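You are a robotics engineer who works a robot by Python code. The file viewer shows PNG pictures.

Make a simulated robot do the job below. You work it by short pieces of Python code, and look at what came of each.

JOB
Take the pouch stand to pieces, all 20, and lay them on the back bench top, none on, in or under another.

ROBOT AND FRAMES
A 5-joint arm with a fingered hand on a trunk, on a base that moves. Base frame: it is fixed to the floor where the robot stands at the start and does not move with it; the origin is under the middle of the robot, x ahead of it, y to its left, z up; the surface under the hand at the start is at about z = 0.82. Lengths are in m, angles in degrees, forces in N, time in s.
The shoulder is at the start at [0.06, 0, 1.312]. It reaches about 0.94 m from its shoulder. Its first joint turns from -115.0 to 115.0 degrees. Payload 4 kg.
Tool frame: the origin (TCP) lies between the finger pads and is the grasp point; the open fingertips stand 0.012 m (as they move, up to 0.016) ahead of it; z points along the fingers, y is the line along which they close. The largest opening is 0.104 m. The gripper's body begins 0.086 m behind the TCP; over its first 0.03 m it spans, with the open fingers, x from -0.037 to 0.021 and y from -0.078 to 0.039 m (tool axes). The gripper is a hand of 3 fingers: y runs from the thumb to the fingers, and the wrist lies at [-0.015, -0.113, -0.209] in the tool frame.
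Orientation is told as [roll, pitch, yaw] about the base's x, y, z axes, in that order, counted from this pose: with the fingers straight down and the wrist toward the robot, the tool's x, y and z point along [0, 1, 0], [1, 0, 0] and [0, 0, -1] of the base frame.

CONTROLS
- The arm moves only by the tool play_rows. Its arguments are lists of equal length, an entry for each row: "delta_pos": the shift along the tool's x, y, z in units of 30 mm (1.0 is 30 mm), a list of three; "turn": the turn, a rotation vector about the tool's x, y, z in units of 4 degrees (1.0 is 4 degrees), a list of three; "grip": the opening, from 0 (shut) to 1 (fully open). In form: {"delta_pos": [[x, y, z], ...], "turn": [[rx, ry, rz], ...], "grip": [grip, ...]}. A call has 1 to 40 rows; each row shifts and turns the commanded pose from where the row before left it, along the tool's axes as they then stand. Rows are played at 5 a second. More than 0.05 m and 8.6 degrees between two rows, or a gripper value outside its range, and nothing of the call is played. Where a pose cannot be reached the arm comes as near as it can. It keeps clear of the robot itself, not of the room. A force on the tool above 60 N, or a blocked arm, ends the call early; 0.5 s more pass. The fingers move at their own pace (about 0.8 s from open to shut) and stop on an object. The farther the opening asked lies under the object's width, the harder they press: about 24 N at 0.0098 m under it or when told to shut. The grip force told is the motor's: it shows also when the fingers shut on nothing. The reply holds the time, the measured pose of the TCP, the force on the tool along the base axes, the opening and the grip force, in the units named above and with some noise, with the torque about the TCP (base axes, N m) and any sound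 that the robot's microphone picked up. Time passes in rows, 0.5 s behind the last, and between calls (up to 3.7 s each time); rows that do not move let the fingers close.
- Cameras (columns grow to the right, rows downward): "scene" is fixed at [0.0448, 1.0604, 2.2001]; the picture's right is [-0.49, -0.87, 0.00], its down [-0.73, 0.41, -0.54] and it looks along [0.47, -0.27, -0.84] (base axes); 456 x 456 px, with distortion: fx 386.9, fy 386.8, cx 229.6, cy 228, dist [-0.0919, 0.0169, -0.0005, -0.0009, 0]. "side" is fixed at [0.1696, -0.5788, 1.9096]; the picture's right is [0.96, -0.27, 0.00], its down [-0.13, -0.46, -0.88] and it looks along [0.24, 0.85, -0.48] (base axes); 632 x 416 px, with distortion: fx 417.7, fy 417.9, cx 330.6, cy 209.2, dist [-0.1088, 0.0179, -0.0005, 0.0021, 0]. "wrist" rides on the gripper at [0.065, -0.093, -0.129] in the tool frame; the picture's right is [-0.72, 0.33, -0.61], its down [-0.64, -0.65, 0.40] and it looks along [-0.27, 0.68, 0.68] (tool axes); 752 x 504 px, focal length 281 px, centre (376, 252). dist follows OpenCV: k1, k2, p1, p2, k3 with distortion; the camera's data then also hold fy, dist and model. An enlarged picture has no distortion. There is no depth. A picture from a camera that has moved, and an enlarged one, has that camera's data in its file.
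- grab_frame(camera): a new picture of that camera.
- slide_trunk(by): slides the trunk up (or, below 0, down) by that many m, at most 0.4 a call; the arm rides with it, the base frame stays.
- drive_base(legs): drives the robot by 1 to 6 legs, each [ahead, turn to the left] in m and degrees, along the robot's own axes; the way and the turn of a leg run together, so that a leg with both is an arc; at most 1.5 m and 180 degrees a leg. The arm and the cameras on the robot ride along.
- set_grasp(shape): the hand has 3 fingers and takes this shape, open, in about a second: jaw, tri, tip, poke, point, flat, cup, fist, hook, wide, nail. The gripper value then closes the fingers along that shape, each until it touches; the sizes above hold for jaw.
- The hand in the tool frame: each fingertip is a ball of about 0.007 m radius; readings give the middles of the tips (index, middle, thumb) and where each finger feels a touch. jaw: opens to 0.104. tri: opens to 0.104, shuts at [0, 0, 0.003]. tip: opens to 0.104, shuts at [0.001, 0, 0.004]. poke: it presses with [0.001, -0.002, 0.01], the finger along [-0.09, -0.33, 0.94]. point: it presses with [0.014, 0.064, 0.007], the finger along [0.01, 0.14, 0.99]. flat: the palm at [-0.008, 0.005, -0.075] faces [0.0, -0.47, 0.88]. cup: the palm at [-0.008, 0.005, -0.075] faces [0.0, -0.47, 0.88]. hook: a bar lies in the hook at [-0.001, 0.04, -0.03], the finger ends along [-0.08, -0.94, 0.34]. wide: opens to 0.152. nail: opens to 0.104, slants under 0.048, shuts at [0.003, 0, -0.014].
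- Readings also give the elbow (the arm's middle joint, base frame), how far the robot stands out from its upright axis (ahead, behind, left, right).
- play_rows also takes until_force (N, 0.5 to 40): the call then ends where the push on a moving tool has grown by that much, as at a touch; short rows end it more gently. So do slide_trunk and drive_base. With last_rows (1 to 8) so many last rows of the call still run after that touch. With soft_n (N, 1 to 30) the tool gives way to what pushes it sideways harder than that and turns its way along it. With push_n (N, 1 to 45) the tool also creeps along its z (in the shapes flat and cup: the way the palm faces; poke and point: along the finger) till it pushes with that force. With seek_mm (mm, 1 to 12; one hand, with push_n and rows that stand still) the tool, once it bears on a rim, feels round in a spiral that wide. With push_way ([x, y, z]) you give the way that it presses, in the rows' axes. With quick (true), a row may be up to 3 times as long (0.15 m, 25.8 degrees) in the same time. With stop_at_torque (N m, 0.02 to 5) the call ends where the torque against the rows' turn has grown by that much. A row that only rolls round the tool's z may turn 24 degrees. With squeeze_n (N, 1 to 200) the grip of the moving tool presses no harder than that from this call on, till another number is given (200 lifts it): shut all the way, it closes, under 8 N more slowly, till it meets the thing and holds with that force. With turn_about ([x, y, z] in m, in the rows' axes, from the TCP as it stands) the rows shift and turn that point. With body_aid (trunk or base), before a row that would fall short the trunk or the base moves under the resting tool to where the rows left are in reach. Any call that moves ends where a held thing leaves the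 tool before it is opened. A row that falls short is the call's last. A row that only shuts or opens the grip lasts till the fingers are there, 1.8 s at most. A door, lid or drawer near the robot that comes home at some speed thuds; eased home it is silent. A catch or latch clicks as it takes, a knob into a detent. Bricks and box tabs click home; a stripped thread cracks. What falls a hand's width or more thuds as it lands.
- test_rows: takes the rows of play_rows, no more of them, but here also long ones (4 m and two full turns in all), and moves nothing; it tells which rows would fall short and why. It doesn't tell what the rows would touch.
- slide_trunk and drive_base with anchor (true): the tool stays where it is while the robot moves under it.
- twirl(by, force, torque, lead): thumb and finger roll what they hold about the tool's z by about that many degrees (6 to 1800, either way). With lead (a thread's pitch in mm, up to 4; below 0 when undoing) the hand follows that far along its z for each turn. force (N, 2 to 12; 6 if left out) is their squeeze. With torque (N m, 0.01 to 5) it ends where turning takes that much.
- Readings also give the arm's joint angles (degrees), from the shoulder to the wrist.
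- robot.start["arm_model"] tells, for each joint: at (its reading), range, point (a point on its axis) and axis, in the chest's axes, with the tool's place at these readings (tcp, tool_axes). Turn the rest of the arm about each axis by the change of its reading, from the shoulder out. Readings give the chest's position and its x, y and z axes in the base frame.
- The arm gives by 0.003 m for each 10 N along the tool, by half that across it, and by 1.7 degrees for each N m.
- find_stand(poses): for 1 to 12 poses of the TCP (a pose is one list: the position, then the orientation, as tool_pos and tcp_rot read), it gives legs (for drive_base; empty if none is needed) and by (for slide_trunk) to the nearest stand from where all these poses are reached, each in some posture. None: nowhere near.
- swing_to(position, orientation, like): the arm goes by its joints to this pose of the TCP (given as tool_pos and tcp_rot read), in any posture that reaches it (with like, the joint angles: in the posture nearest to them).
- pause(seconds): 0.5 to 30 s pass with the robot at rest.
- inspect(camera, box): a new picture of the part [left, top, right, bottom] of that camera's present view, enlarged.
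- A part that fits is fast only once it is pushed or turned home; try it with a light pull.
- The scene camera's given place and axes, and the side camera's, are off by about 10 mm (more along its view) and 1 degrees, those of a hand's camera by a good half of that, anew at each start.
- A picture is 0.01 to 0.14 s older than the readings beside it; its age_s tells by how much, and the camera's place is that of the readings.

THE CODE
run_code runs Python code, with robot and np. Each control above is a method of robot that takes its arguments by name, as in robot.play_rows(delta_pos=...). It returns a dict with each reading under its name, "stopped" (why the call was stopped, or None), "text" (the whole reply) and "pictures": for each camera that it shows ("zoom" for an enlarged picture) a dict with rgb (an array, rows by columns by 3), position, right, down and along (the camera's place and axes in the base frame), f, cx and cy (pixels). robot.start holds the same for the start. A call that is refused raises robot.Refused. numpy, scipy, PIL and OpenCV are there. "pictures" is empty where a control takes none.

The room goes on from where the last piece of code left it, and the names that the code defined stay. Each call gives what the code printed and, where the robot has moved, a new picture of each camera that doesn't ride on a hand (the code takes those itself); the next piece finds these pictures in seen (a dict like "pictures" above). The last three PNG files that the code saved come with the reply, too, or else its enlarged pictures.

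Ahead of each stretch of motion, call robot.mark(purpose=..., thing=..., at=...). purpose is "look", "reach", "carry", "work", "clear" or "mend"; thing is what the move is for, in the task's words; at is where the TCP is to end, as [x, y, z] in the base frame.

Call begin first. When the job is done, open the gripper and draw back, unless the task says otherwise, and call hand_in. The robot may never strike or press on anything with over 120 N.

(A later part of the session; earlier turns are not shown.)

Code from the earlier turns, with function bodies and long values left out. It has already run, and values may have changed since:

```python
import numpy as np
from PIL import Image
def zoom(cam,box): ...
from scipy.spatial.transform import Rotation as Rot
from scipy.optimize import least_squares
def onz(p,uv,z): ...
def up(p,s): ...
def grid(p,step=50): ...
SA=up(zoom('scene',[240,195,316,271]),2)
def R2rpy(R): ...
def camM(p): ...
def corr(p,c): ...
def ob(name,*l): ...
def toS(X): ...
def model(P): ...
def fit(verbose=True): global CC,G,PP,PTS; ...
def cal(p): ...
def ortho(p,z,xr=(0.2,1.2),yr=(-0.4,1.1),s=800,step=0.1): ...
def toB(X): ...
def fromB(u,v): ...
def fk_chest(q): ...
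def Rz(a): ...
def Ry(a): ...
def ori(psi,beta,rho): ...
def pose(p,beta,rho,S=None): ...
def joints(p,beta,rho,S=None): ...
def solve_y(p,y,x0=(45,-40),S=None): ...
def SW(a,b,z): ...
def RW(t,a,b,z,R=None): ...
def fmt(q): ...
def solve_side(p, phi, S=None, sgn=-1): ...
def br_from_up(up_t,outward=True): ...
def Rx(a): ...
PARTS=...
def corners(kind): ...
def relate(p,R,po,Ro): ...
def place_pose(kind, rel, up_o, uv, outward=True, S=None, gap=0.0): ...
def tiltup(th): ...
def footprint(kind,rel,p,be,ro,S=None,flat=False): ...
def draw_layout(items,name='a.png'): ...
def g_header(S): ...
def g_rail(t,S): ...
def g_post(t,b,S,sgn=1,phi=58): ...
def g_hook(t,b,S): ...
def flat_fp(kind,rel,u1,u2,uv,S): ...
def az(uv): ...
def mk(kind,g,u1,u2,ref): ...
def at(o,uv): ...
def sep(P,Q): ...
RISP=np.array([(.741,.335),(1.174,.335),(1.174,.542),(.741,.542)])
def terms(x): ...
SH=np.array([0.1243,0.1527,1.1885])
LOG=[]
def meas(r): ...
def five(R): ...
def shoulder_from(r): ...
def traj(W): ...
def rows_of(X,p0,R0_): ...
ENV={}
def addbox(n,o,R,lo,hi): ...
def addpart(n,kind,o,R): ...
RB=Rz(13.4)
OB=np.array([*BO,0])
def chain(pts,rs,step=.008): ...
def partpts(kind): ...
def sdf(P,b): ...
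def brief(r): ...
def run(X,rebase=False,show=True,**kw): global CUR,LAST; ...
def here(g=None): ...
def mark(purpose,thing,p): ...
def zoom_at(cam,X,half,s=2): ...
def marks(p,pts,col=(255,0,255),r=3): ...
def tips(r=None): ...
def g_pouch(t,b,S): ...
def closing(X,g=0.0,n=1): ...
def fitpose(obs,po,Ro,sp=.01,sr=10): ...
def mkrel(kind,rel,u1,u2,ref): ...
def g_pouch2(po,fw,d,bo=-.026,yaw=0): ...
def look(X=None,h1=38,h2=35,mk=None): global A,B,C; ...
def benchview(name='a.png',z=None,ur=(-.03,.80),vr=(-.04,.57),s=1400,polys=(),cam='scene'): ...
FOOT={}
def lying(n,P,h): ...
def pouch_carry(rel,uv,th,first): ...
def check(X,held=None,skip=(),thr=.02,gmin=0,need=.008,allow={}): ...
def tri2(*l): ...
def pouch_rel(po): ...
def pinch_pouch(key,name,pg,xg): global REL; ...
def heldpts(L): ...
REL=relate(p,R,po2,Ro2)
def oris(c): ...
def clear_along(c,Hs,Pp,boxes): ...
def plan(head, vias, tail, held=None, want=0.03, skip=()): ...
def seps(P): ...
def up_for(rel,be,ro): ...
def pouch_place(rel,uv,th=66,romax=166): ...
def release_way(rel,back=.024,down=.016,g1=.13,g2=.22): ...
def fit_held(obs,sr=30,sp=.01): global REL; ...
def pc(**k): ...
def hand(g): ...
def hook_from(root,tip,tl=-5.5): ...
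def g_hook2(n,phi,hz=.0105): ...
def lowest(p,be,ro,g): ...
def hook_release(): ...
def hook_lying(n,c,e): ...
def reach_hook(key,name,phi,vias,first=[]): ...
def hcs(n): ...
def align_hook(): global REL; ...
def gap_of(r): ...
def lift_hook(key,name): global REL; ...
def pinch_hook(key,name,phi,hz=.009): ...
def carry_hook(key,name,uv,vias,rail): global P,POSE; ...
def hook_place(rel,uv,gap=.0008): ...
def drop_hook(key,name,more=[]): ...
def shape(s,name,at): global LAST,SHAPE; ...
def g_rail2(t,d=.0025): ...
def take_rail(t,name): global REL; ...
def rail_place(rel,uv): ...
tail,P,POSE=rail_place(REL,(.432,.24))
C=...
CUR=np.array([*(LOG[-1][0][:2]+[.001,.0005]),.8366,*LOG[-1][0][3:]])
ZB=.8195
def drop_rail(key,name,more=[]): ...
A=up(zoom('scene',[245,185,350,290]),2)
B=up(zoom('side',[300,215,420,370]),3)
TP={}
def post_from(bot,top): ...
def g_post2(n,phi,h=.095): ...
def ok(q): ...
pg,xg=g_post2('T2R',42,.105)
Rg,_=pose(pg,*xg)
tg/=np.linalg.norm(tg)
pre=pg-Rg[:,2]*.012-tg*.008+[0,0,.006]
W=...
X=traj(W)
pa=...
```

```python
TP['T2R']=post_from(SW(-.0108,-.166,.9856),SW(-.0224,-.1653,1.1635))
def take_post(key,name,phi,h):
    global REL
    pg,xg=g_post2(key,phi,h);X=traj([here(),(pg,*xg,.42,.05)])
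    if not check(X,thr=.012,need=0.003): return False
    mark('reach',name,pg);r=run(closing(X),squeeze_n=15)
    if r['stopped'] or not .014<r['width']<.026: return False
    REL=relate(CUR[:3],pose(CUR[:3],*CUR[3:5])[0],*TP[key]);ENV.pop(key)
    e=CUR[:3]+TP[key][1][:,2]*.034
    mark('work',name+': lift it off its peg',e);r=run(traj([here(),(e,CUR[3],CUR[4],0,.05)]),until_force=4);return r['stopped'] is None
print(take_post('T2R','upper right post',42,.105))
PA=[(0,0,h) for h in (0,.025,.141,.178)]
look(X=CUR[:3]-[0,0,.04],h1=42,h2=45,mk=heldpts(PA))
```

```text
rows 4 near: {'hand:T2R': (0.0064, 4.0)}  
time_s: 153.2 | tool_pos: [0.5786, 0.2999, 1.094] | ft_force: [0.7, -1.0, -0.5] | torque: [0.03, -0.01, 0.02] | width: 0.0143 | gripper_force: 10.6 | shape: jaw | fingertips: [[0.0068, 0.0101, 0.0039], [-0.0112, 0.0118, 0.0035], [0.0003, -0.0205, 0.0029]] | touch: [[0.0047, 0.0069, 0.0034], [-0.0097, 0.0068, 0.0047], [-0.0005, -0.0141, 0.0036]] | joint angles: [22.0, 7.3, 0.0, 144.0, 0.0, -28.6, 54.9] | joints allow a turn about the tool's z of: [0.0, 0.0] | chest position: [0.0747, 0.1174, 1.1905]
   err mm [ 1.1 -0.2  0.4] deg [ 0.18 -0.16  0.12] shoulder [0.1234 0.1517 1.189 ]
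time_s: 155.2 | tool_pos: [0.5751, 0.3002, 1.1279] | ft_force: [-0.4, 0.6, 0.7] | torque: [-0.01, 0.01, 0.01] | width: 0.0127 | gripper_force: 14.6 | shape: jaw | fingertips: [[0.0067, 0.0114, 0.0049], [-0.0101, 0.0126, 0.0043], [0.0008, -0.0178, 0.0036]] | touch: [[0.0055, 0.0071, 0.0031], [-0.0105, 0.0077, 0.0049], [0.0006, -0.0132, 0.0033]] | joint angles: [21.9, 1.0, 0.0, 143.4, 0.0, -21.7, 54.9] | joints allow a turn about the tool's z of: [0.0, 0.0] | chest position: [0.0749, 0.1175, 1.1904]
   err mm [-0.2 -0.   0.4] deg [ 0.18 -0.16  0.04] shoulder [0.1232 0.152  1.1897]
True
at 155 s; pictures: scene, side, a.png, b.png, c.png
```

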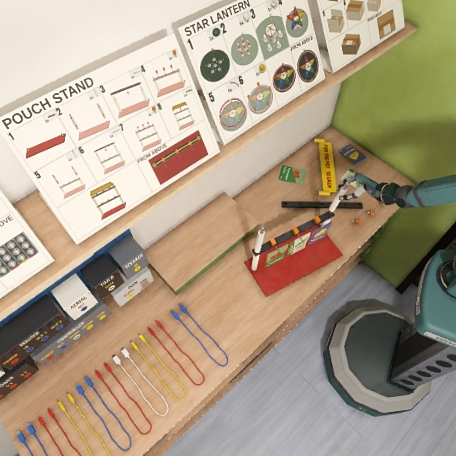

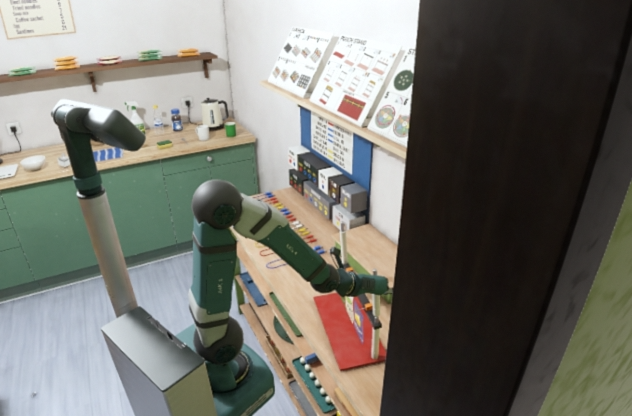

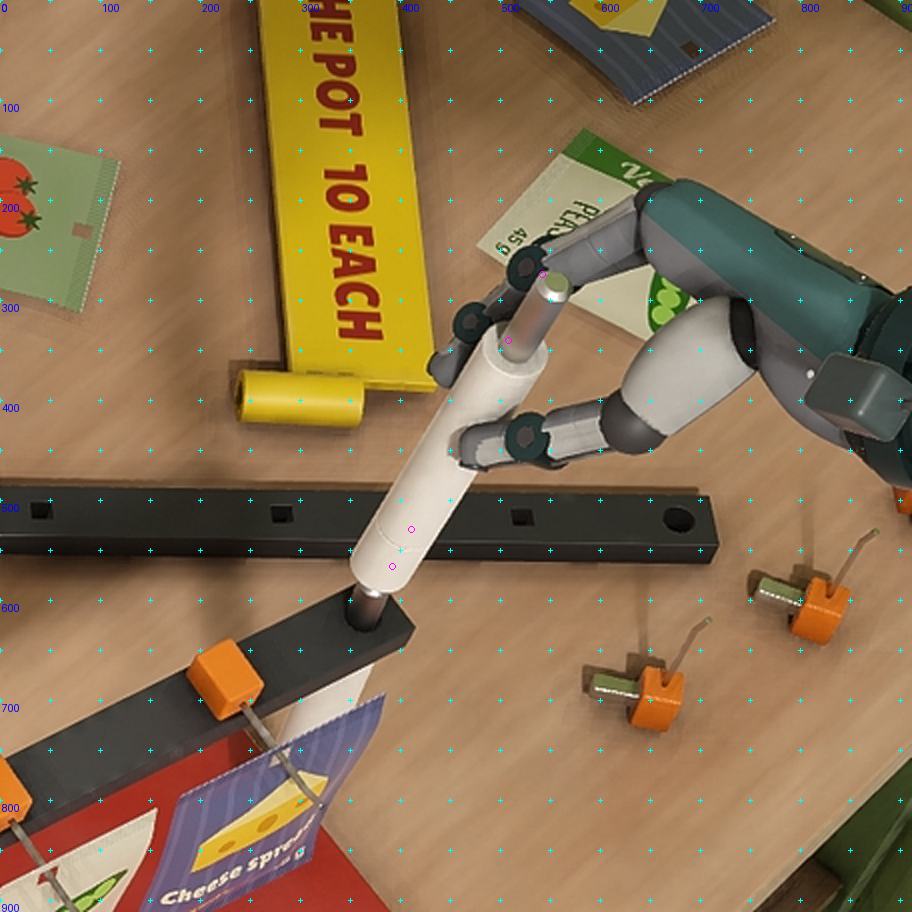

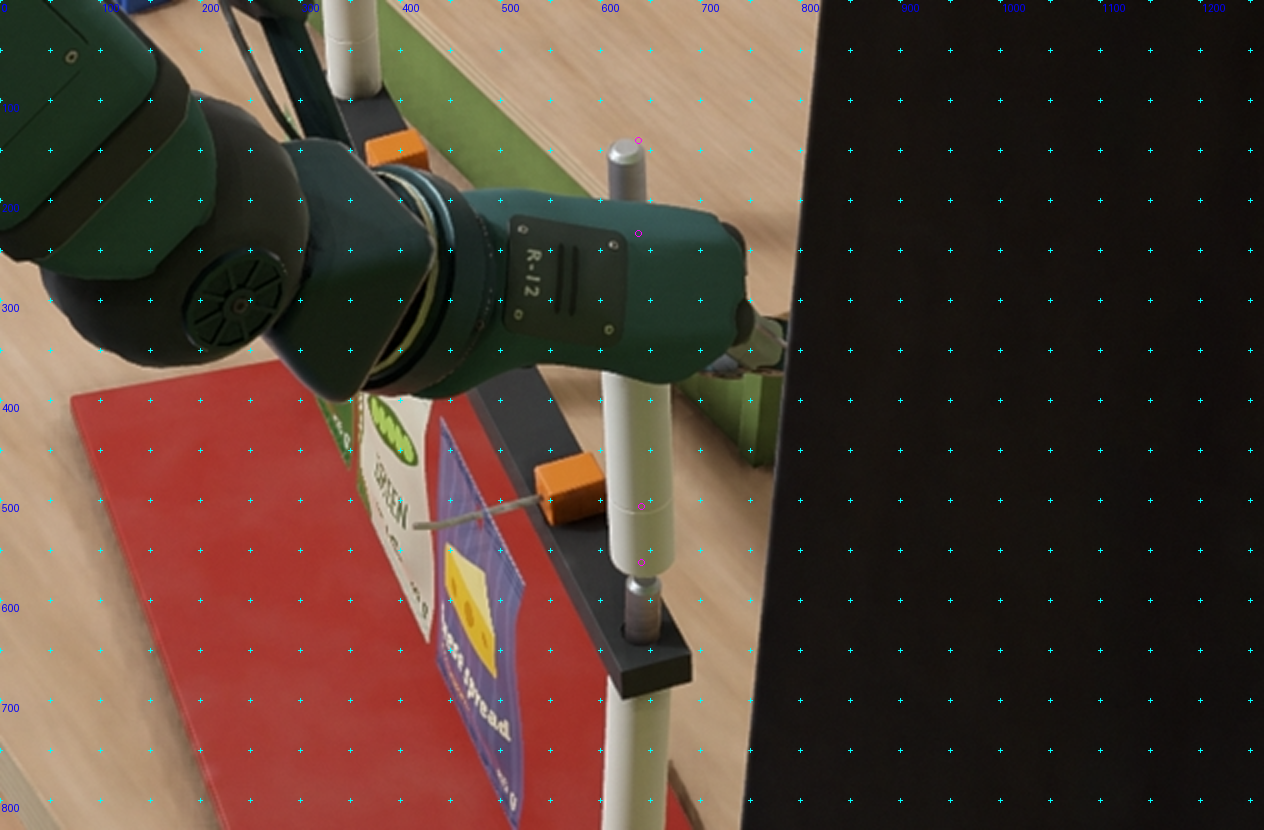

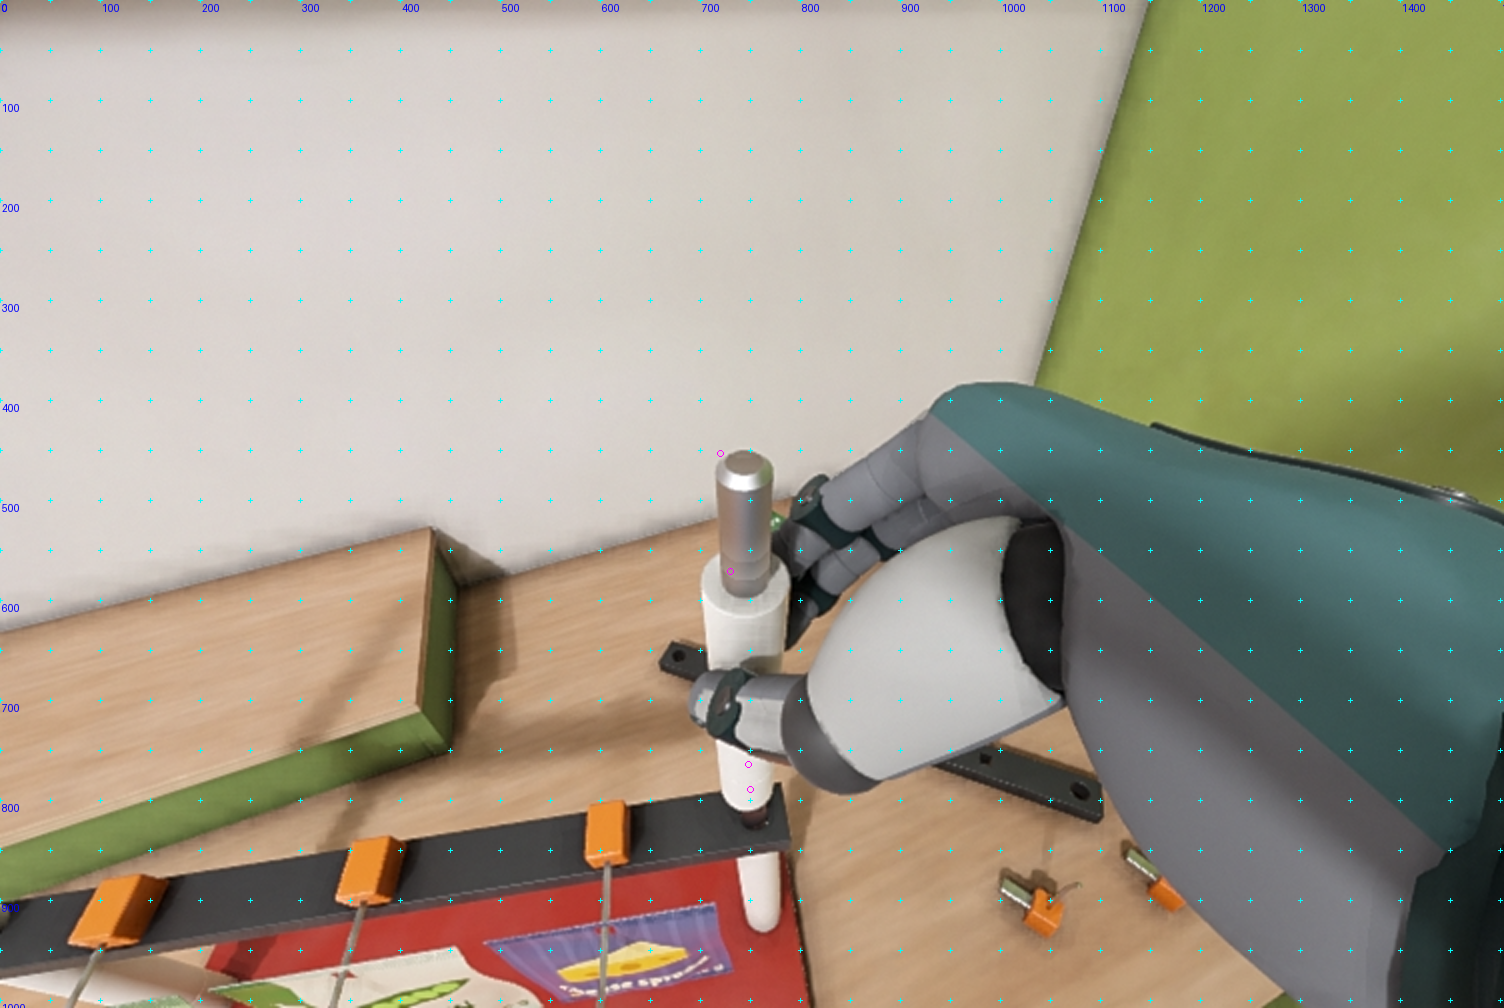

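```python
fit_held([(PA[3],A,(557,283)),(PA[3],B,(627,147)),(PA[3],C,(744,463)),(PA[2],A,(517,348)),(PA[2],C,(745,580)),(PA[0],A,(381,566)),(PA[0],B,(642,556)),(PA[0],C,(745,790))],sr=6,sp=.004)
PARTS['post']=[((-.0105,-.0105,0),(.0105,.0105,.141)),((-.006,-.006,.141),(.006,.006,.178))]
FOOT['cable']=np.array([(1.18,.03),(1.23,.03),(1.23,.33),(1.18,.33)]);FOOT['riser']=RISP
def post_place(uv,gap=.0005):
    global REL
    ax=REL[1][:,2];upt=np.cross(ax,[0,1,0]);upt*=-np.sign(upt[2]);upt/=np.linalg.norm(upt);REL=(REL[0],np.stack([upt,np.cross(ax,upt),ax],1))
    pp,be,ro=place_pose('post',REL,(1,0,0),uv,gap=gap);R,_=pose(pp,be,ro);o=pp+R@REL[0];Ro=R@REL[1]
    P=toB(np.array([o+Ro@[0,b,z] for b,z in((-.0105,0),(.0105,0),(.0105,.178),(-.0105,.178))]))
    print('place',pp,round(be),round(ro),fmt(joints(pp,be,ro)[0]),'finger gap',round(lowest(pp,be,ro,.18)-ZB,4),P.round(3).tolist(),{k:v for k,v in seps(P).items() if v<.06})
    return [(pp+[0,0,.055],be,ro+2,0,.28),(pp+[0,0,.003],be,ro,0,.1)],P,(o,Ro)
tail,P,POSE=post_place((1.118,.20))
W=plan([here(),(CUR[:3]+[-.002,.002,.022],CUR[3]-1,CUR[4]-1,0,.15)],[(np.array([.50,.48,1.15]),50,15,0,.3),(np.array([.44,.73,1.02]),52,-35,0,.3)],tail,('post',REL),want=.035)
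X=traj(W)
if check(X,('post',REL),thr=.03,gmin=.18,allow={'part:bench':0,'hand:bench':0,'part:T1R':.001}):
    mark('carry','upper right post to the bench top',tail[-1][0]-[0,0,.003]);r=run(X)
    A=zoom_at('scene',CUR[:3],42);B=zoom_at('side',CUR[:3],40);C=up(robot.grab_frame(camera='wrist')['pictures']['wrist'],2)
    for im,n in((A,'a'),(B,'b'),(C,'c')): Image.fromarray(grid(marks(im,heldpts(PA)))).save(n+'.png')
```

```text
shift mm [1.2 2.6 0. ] turn [ 1.7 -1.8  0.1] res mm [ 0.4 -0.6  0.3  0.8 -1.5  0.7  0.6 -0.6 -1.4  0.3  1.3  0.6 -0.   0.2 -0.5 -1. ]
[-0.0697 -0.0001  0.083 ] [[0.36, 0.68, 0.64], [0.89, -0.46, -0.01], [0.28, 0.57, -0.77]]
place [0.4931 0.8565 0.8297] 59 -64 [-28  80  57 -17 -64] finger gap -0.004 [[1.119, 0.29], [1.139, 0.287], [1.117, 0.11], [1.097, 0.113]] {'cable': 0.041, 'riser': 0.045}
vias [([0.481, 0.513, 1.155], 54, 21), ([0.445, 0.764, 1.004], 56, -29)]
rows 27 near: {'part:T1R': (0.0087, 0.0), 'hand:bench': (-0.001, 27.0), 'part:bench': (0.0035, 27.0), 'hand:cable': (0.0234, 27.0)}  TOO NEAR {'hand:bench': (-0.001, 27.0)}
at 155 s; pictures: none, as the robot has not moved
```

```python
def post_place(uv,gap=.0003):
    global REL
    ax=REL[1][:,2];upt=np.cross(ax,[0,1,0]);upt*=-np.sign(upt[2]);upt/=np.linalg.norm(upt);REL=(REL[0],np.stack([upt,np.cross(ax,upt),ax],1))
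    for tl in np.arange(0,5,.25):
        pp,be,ro=place_pose('post',REL,(np.cos(np.radians(tl)),0,np.sin(np.radians(tl))),uv,gap=gap)
        if lowest(pp,be,ro,.18)-ZB>.0008: break
    R,_=pose(pp,be,ro);o=pp+R@REL[0];Ro=R@REL[1]
    P=toB(np.array([o+Ro@[0,b,z] for b,z in((-.0105,0),(.0105,0),(.0105,.178),(-.0105,.178))]))
    print('place',pp,round(be),round(ro),'tilt',tl,fmt(joints(pp,be,ro)[0]),'finger gap',round(lowest(pp,be,ro,.18)-ZB,4),P.round(3).tolist(),{k:v for k,v in seps(P).items() if v<.06})
    return [(pp+[0,0,.05],be,ro+2,0,.28),(pp,be,ro,0,.08)],P,(o,Ro@Ry(-tl))
tail,P,POSE=post_place((1.118,.20))
W=plan([here(),(CUR[:3]+[-.002,.002,.022],CUR[3]-1,CUR[4]-1,0,.15)],[(np.array([.481,.513,1.155]),54,21,0,.3),(np.array([.445,.764,1.004]),56,-29,0,.3)],tail,('post',REL),want=.035)
X=traj(W)
if check(X,('post',REL),thr=.03,gmin=.18,allow={'part:bench':0,'hand:bench':0,'part:T1R':.001}):
    mark('carry','upper right post to the bench top',tail[-1][0]);r=run(X)
    A=zoom_at('scene',CUR[:3],42);B=zoom_at('side',CUR[:3],40);C=up(robot.grab_frame(camera='wrist')['pictures']['wrist'],2)
    for im,n in((A,'a'),(B,'b'),(C,'c')): Image.fromarray(grid(marks(im,heldpts(PA)))).save(n+'.png')
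```

```text
place [0.493  0.8569 0.8347] 57 -61 tilt 2.75 [-28  79  57 -13 -61] finger gap 0.0011 [[1.117, 0.29], [1.138, 0.287], [1.119, 0.11], [1.098, 0.113]] {'cable': 0.042, 'riser': 0.045}
vias [([0.483, 0.51, 1.155], 54, 22), ([0.447, 0.759, 1.013], 55, -25)]
rows 27 near: {'part:T1R': (0.0087, 0.0), 'part:bench': (0.0003, 27.0), 'hand:bench': (0.0011, 27.0), 'hand:cable': (0.0249, 27.0)}  
time_s: 160.9 | tool_pos: [0.4946, 0.8584, 0.8357] | ft_force: [0.3, 0.0, 0.3] | torque: [0.02, -0.04, 0.01] | width: 0.0131 | gripper_force: 15.0 | shape: jaw | fingertips: [[0.0067, 0.0114, 0.0049], [-0.0107, 0.0129, 0.0037], [0.0013, -0.0171, 0.0034]] | touch: [[0.0049, 0.0079, 0.0042], [-0.0094, 0.008, 0.0034], [0.0002, -0.0131, 0.0015]] | joint angles: [-28.5, 79.2, 0.0, 56.7, 0.0, -13.4, -61.5] | joints allow a turn about the tool's z of: [0.0, 0.0] | chest position: [0.0746, 0.1176, 1.1905]
   err mm [1.6 1.5 1. ] deg [ 0.12 -0.24  0.12] shoulder [0.1246 0.153  1.1893]
at 161 s; pictures: scene, side, a.png, b.png, c.png
```

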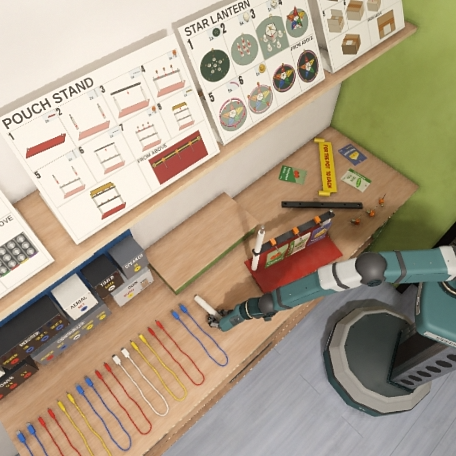

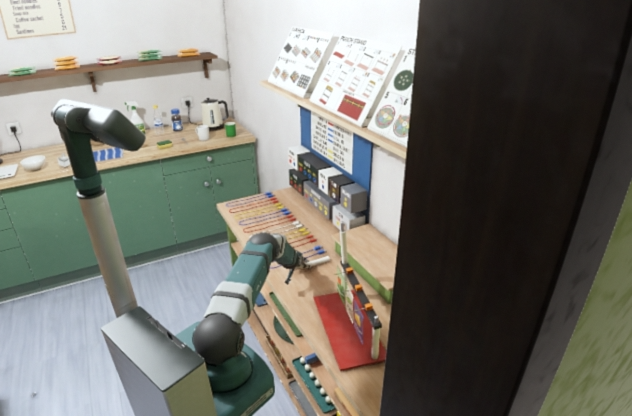

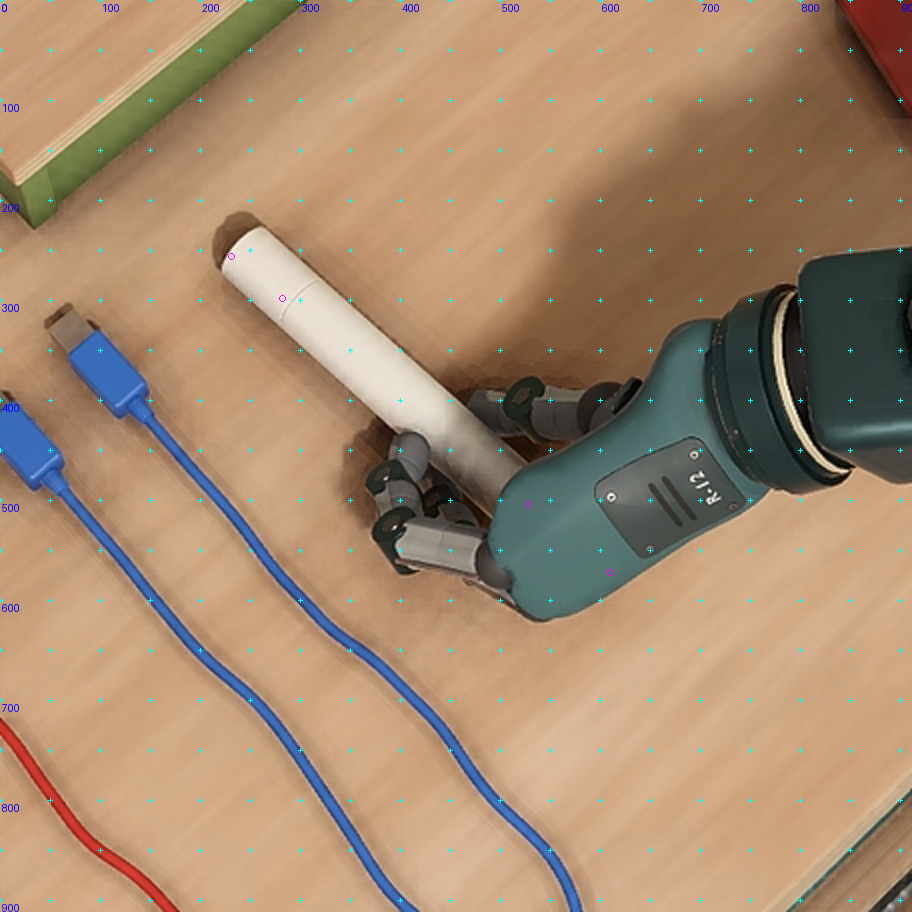

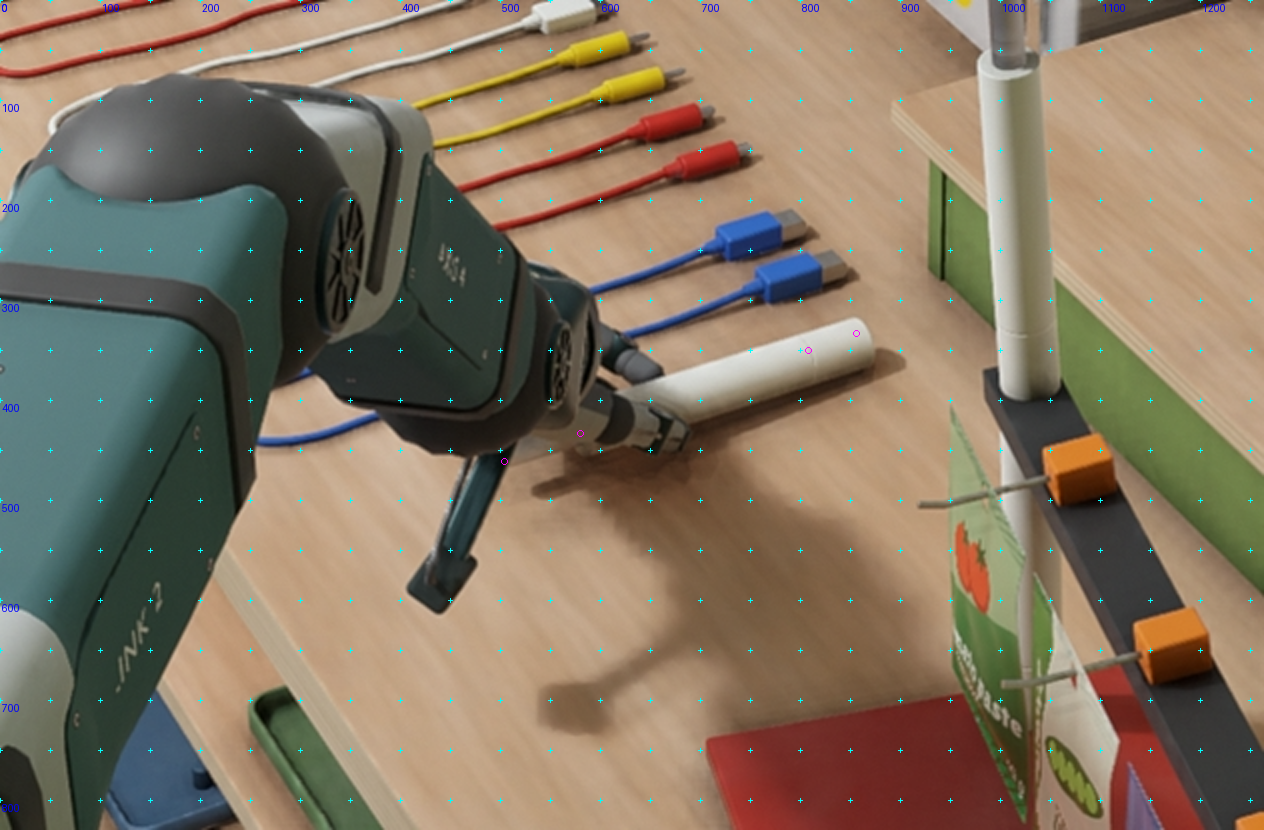

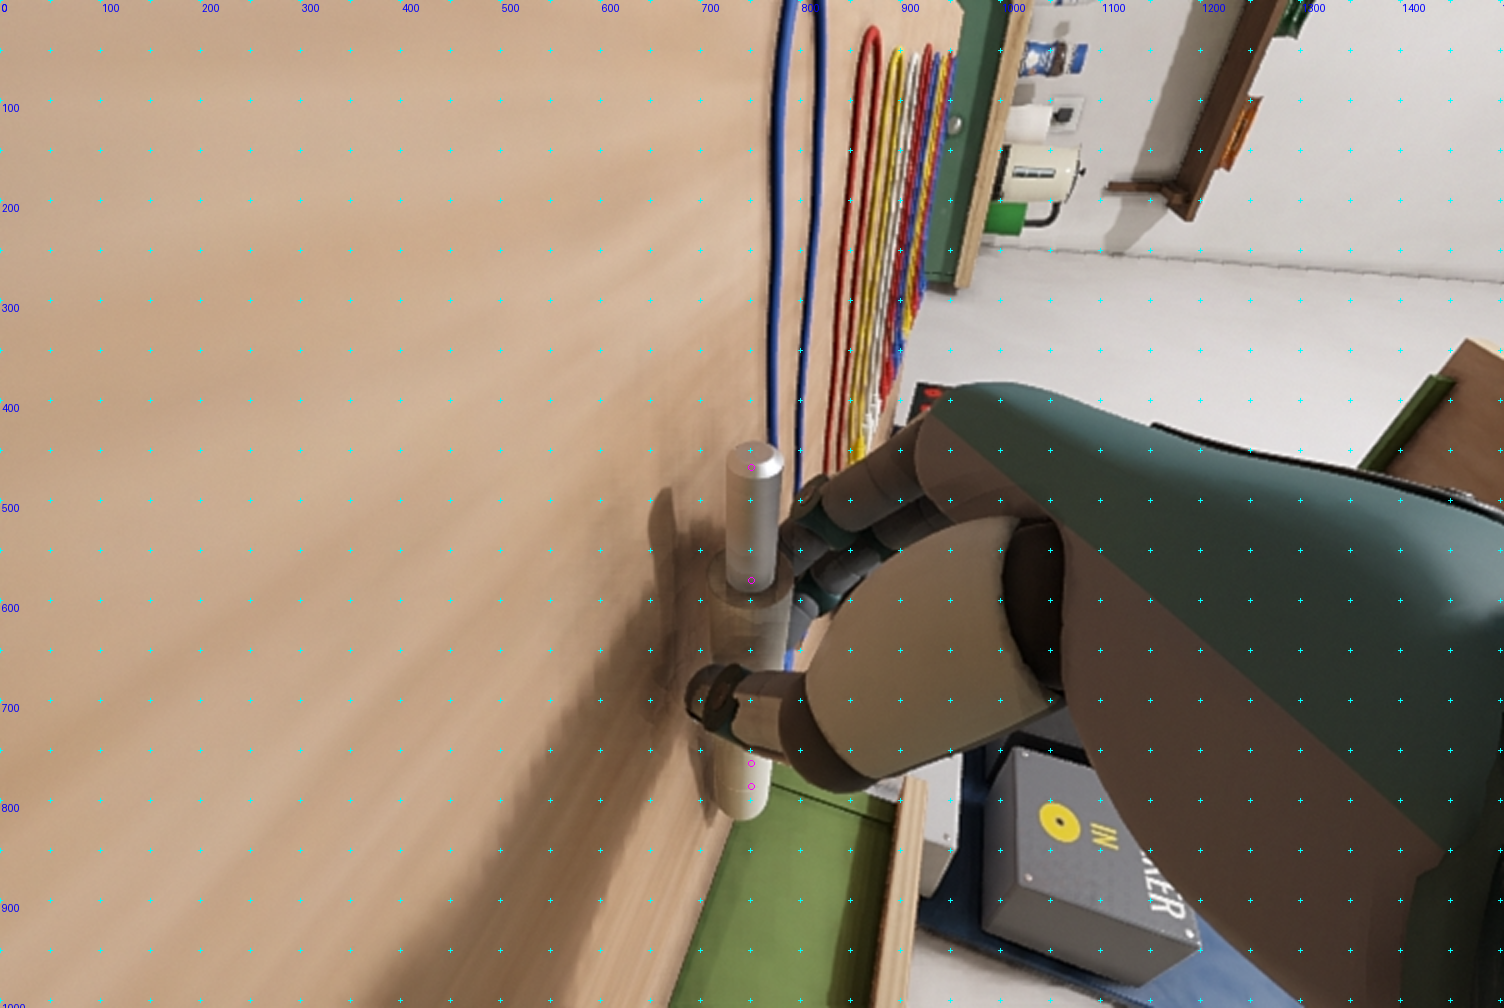

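```python
def drop_post(key,name,dz=.0015):
    addpart(key,'post',*POSE);FOOT[key]=P;p=CUR[:3].copy();be,ro=CUR[3:5]
    q=p-[0,0,dz];X0=np.array([CUR,[*q,be,ro,.17],[*q,be,ro,.22],[*q,be,ro,.26],[*q,be,ro,.28]])
    X=np.vstack([X0,traj([(q,be,ro,.28,1),(q+[0,0,.025],be,ro,.32,.07),(q+[0,-.005,.07],be,ro+5,.42,.2)])])
    if not check(X[1:],allow={'hand:bench':-.002,'hand:'+key:-.008},need=.003): return False
    mark('clear',name,X[-1,:3]);return run(X)['stopped'] is None
drop_post('T2R','upper right post')
px=benchview('a.png',ur=(.80,1.27),vr=(-.03,.38),s=1800,polys=[P],z=ZB+.0105)
B=zoom_at('side',CUR[:3],40,1.5);Image.fromarray(B['rgb']).save('b.png')
```

```text
rows 9 near: {'hand:bench': (-0.0004, 4.0), 'hand:T2R': (-0.0023, 0.0)}  
time_s: 163.8 | tool_pos: [0.493, 0.8535, 0.9017] | ft_force: [0.0, -0.3, -0.6] | torque: [0.0, -0.01, -0.02] | width: 0.0439 | gripper_force: 0.0 | shape: jaw | fingertips: [[0.0064, 0.0297, 0.004], [-0.0112, 0.0278, 0.0039], [0.0003, -0.03, 0.0026]] | joint angles: [-28.2, 68.8, 0.0, 65.5, 0.0, -11.9, -56.6] | joints allow a turn about the tool's z of: [0.0, 0.0] | chest position: [0.0746, 0.1177, 1.1904]
   err mm [-0.   1.6 -1.5] deg [ 0.06 -0.35  0.23] shoulder [0.1239 0.1533 1.1879]
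at 164 s; pictures: scene, side, a.png, b.png
```

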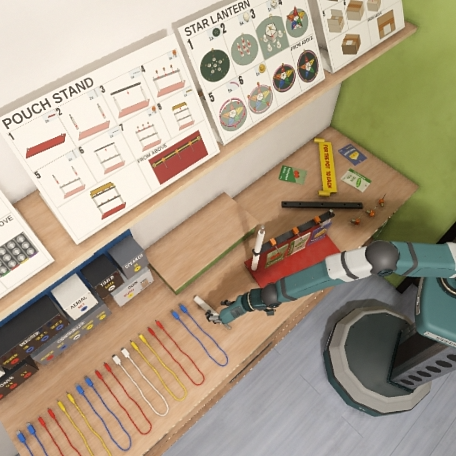

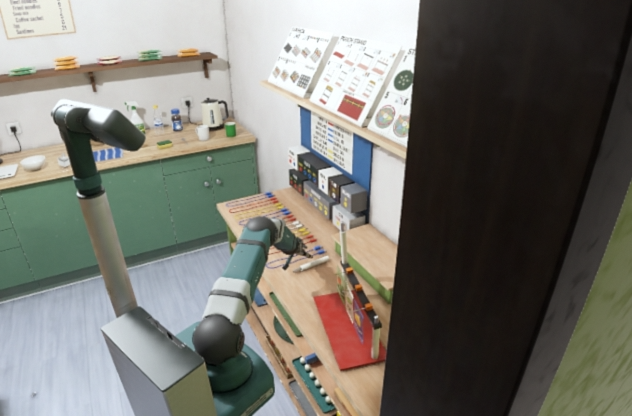

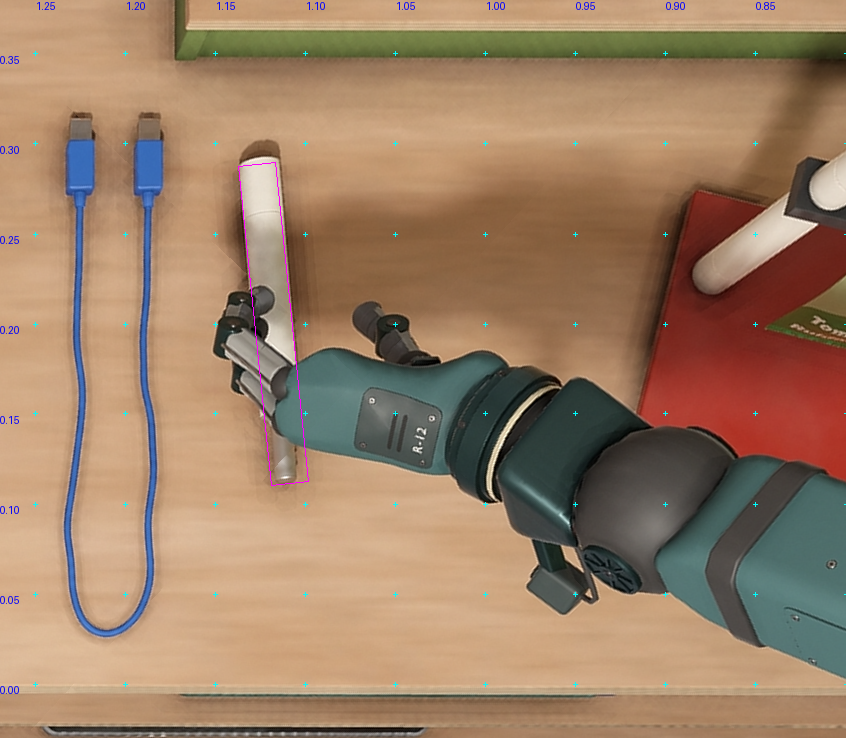

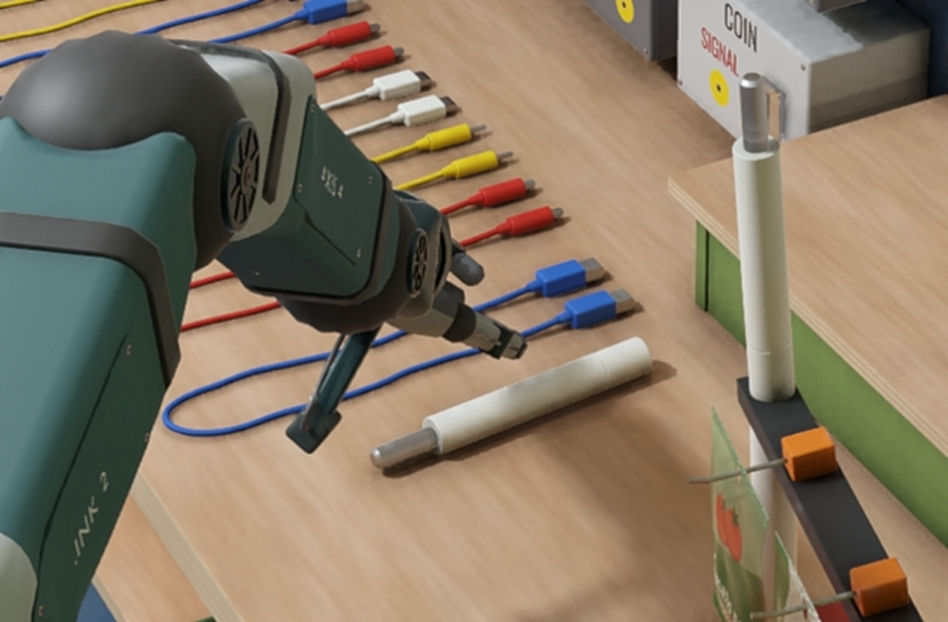

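```python
pinL=tri2(B,(753,79),SA if False else up(zoom('scene',[245,185,350,290]),2),(149,359))
TP['T2L']=post_from(SW(-.0112,.1646,.9856),pinL);addpart('T2L','post',*TP['T2L'])
def reach_post(key,name,phi,h,vias,first=[],db=0):
    pg,xg=g_post2(key,phi,h);Rg,_=pose(pg,*xg);pre=pg-Rg[:,2]*.02
    W=plan([here()]+first,vias,[(pg-Rg[:,2]*.05,xg[0]-1-db,xg[1]-2,.55,.22),(pre,xg[0]-db/2,xg[1],.52,.1)]);X=traj(W)
    if not check(X,thr=.025,allow={'hand:'+key:.006}): return False
    mark('reach',name,pg);return run(X)['stopped'] is None
if reach_post('T2L','upper left post',52,.095,[(np.array([.47,.70,1.04]),55,-5,.5,.3),(np.array([.52,.58,1.12]),60,45,.55,.3)]):
    look(h1=38,h2=40,mk=pa('T2L')+list(tips()));px=benchview('b.png',ur=(.80,1.27),vr=(-.03,.38),s=1400,polys=[P],z=ZB+.0105)
```

```text
[-0.0237  0.1651  1.1632] [0.0009, 0.0009]
vias [([0.485, 0.618, 1.038], 65, 16), ([0.536, 0.57, 1.087], 64, 40)]
rows 21 near: {'hand:T2L': (0.0163, 21.0)}  
time_s: 168.5 | tool_pos: [0.5796, 0.6152, 1.0959] | ft_force: [0.7, 0.0, -0.4] | torque: [-0.03, -0.02, -0.04] | width: 0.0547 | gripper_force: 0.0 | shape: jaw | fingertips: [[0.0062, 0.0353, 0.0042], [-0.0114, 0.0334, 0.004], [0.0002, -0.0346, 0.0028]] | joint angles: [-6.4, 29.3, 0.0, 113.9, 0.0, -26.5, 61.4] | joints allow a turn about the tool's z of: [0.0, 0.0] | chest position: [0.0746, 0.1174, 1.1905]
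   err mm [-1.1  0.6  0.1] deg [ 0.14  0.04 -0.04] shoulder [0.1218 0.1526 1.1886]
at 168 s; pictures: scene, side, a.png, c.png, b.png
```

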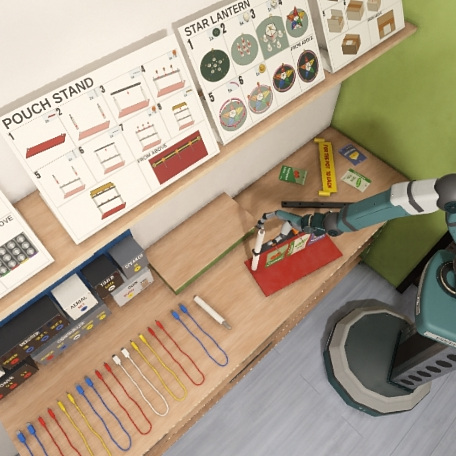

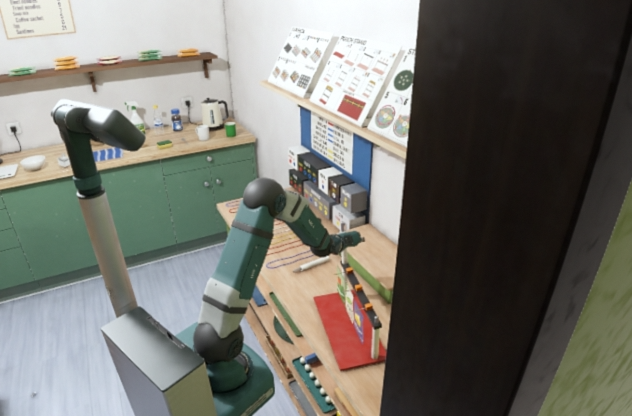

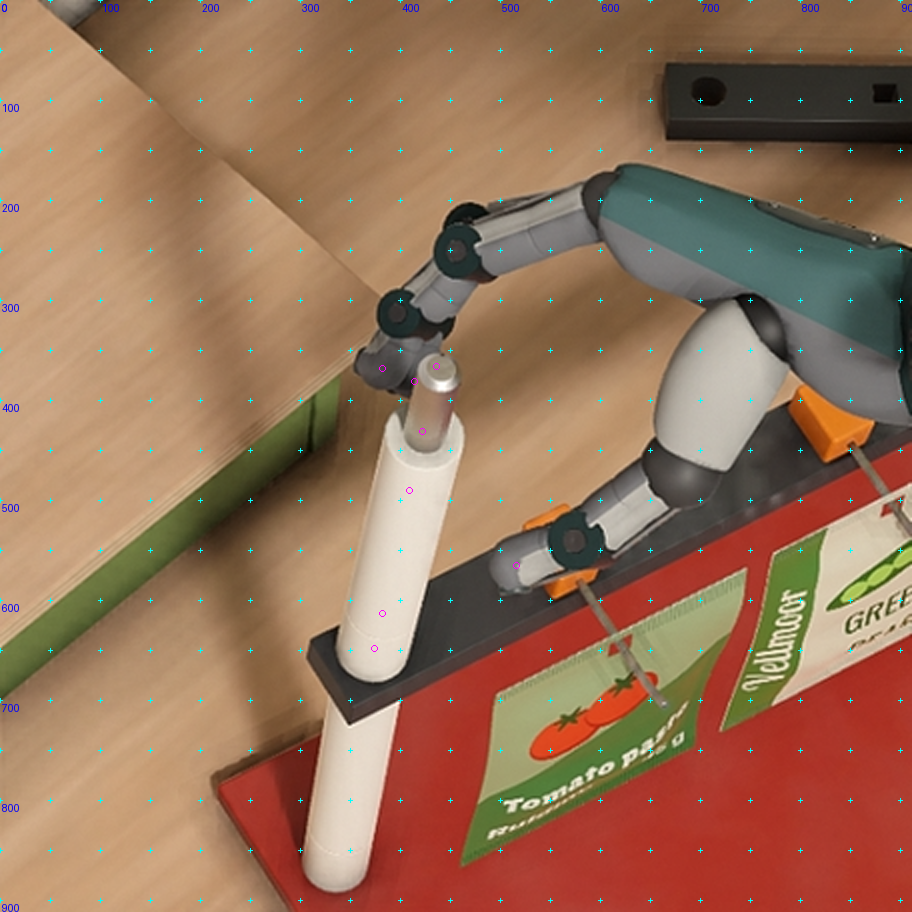

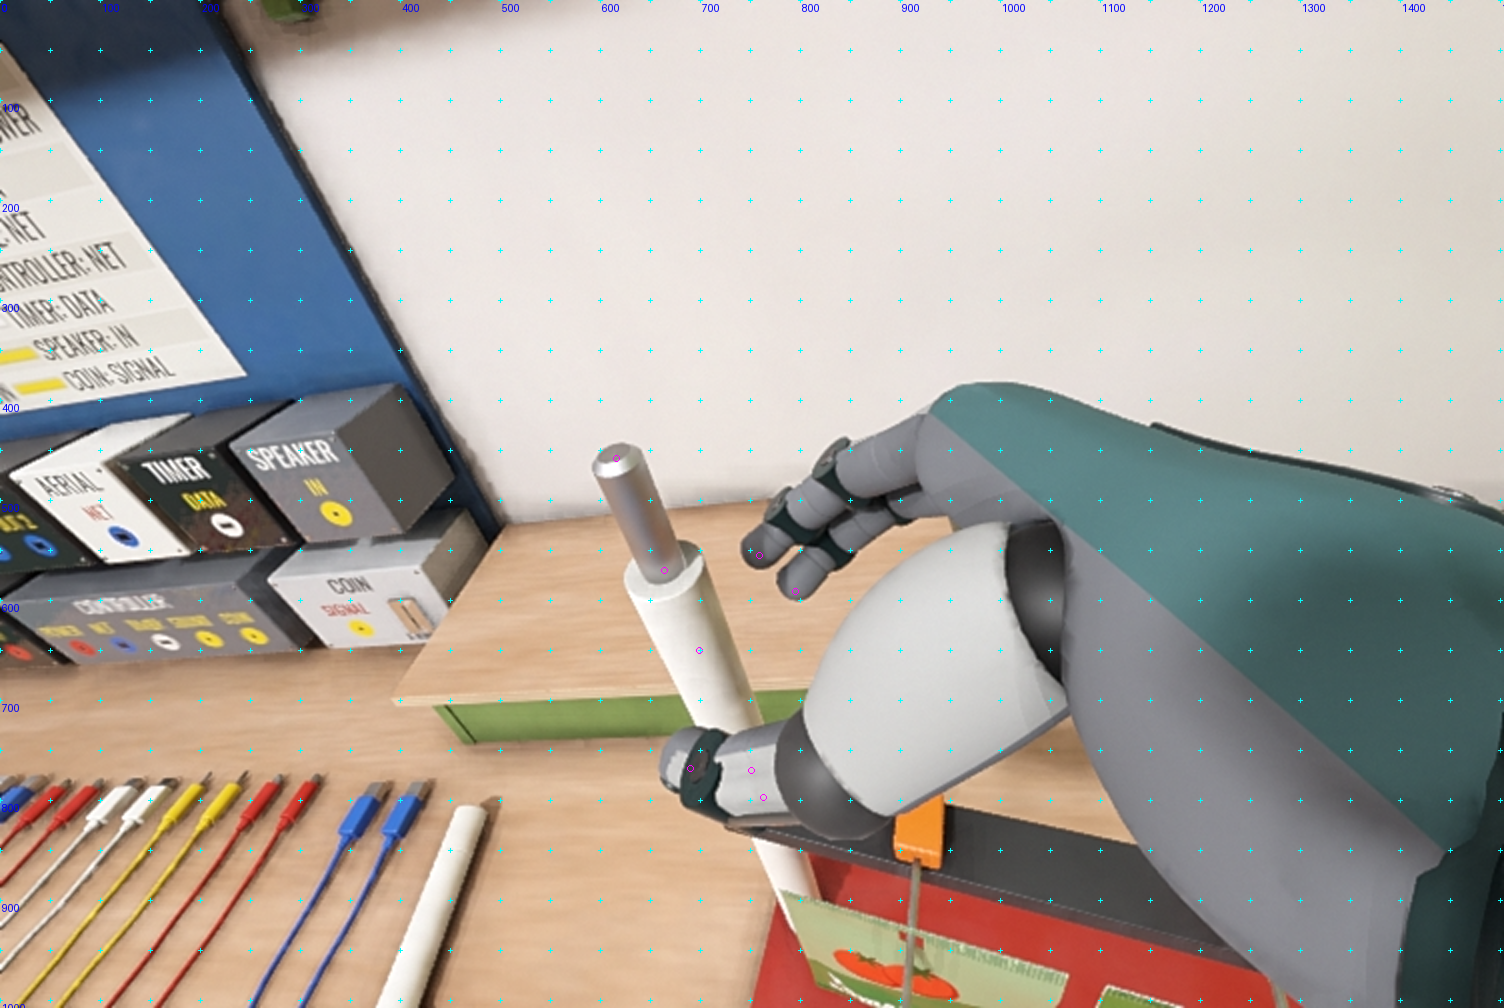

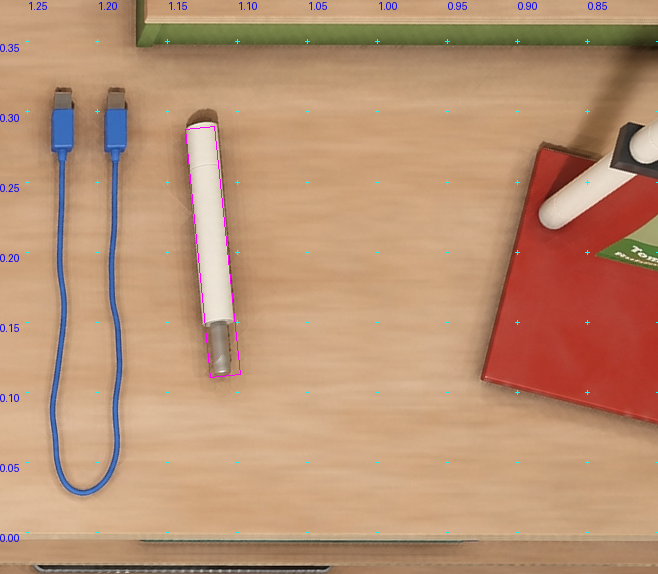

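```python
import inspect as _ins
def take_post(key,name,phi,h):
    global REL
    pg,xg=g_post2(key,phi,h);X=traj([here(),(pg,*xg,.42,.05)])
    if not check(X,thr=.012,need=0.003): return False
    mark('reach',name,pg);r=run(closing(X),squeeze_n=15)
    if r['stopped'] or not .011<r['width']<.026: return False
    REL=relate(CUR[:3],pose(CUR[:3],*CUR[3:5])[0],*TP[key]);ENV.pop(key)
    e=CUR[:3]+TP[key][1][:,2]*.034
    mark('work',name+': lift it off its peg',e);r=run(traj([here(),(e,CUR[3],CUR[4],0,.05)]),until_force=4);return r['stopped'] is None
print(take_post('T2L','upper left post',52,.095))
look(None,45,45,heldpts(PA))
```

```text
rows 4 near: {'hand:T2L': (0.0112, 4.0)}  
time_s: 171.3 | tool_pos: [0.5812, 0.6303, 1.0834] | ft_force: [1.3, 0.3, 0.2] | torque: [0.0, 0.0, 0.0] | width: 0.0181 | gripper_force: 14.6 | shape: jaw | fingertips: [[0.006, 0.0135, 0.0042], [-0.0105, 0.0142, 0.0036], [0.0006, -0.0193, 0.003]] | touch: [[0.0055, 0.008, 0.0031], [-0.0104, 0.0087, 0.0056], [-0.001, -0.013, 0.0019]] | joint angles: [-7.4, 32.2, 0.0, 111.5, 0.0, -26.9, 61.3] | joints allow a turn about the tool's z of: [0.0, 0.0] | chest position: [0.0748, 0.1175, 1.1904]
   err mm [-0.8  0.   0. ] deg [ 0.24 -0.06  0.04] shoulder [0.1233 0.1522 1.1891]
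time_s: 173.0 | tool_pos: [0.5795, 0.6315, 1.1189] | ft_force: [-0.3, 0.3, -0.8] | torque: [-0.01, -0.01, 0.01] | width: 0.0159 | gripper_force: 15.3 | shape: jaw | fingertips: [[0.0058, 0.0118, 0.0043], [-0.0109, 0.0134, 0.0031], [-0.0007, -0.0174, 0.0029]] | touch: [[0.0061, 0.0076, 0.0018], [-0.0098, 0.0093, 0.0043], [-0.0004, -0.0117, 0.0022]] | joint angles: [-7.5, 28.0, 0.0, 111.2, 0.0, -22.5, 61.4] | joints allow a turn about the tool's z of: [0.0, 0.0] | chest position: [0.0746, 0.1175, 1.1905]
   err mm [-0.1  0.9  1.6] deg [ 0.24 -0.06 -0.02] shoulder [0.1224 0.1525 1.1896]
True
at 173 s; pictures: scene, side, a.png, b.png, c.png
```

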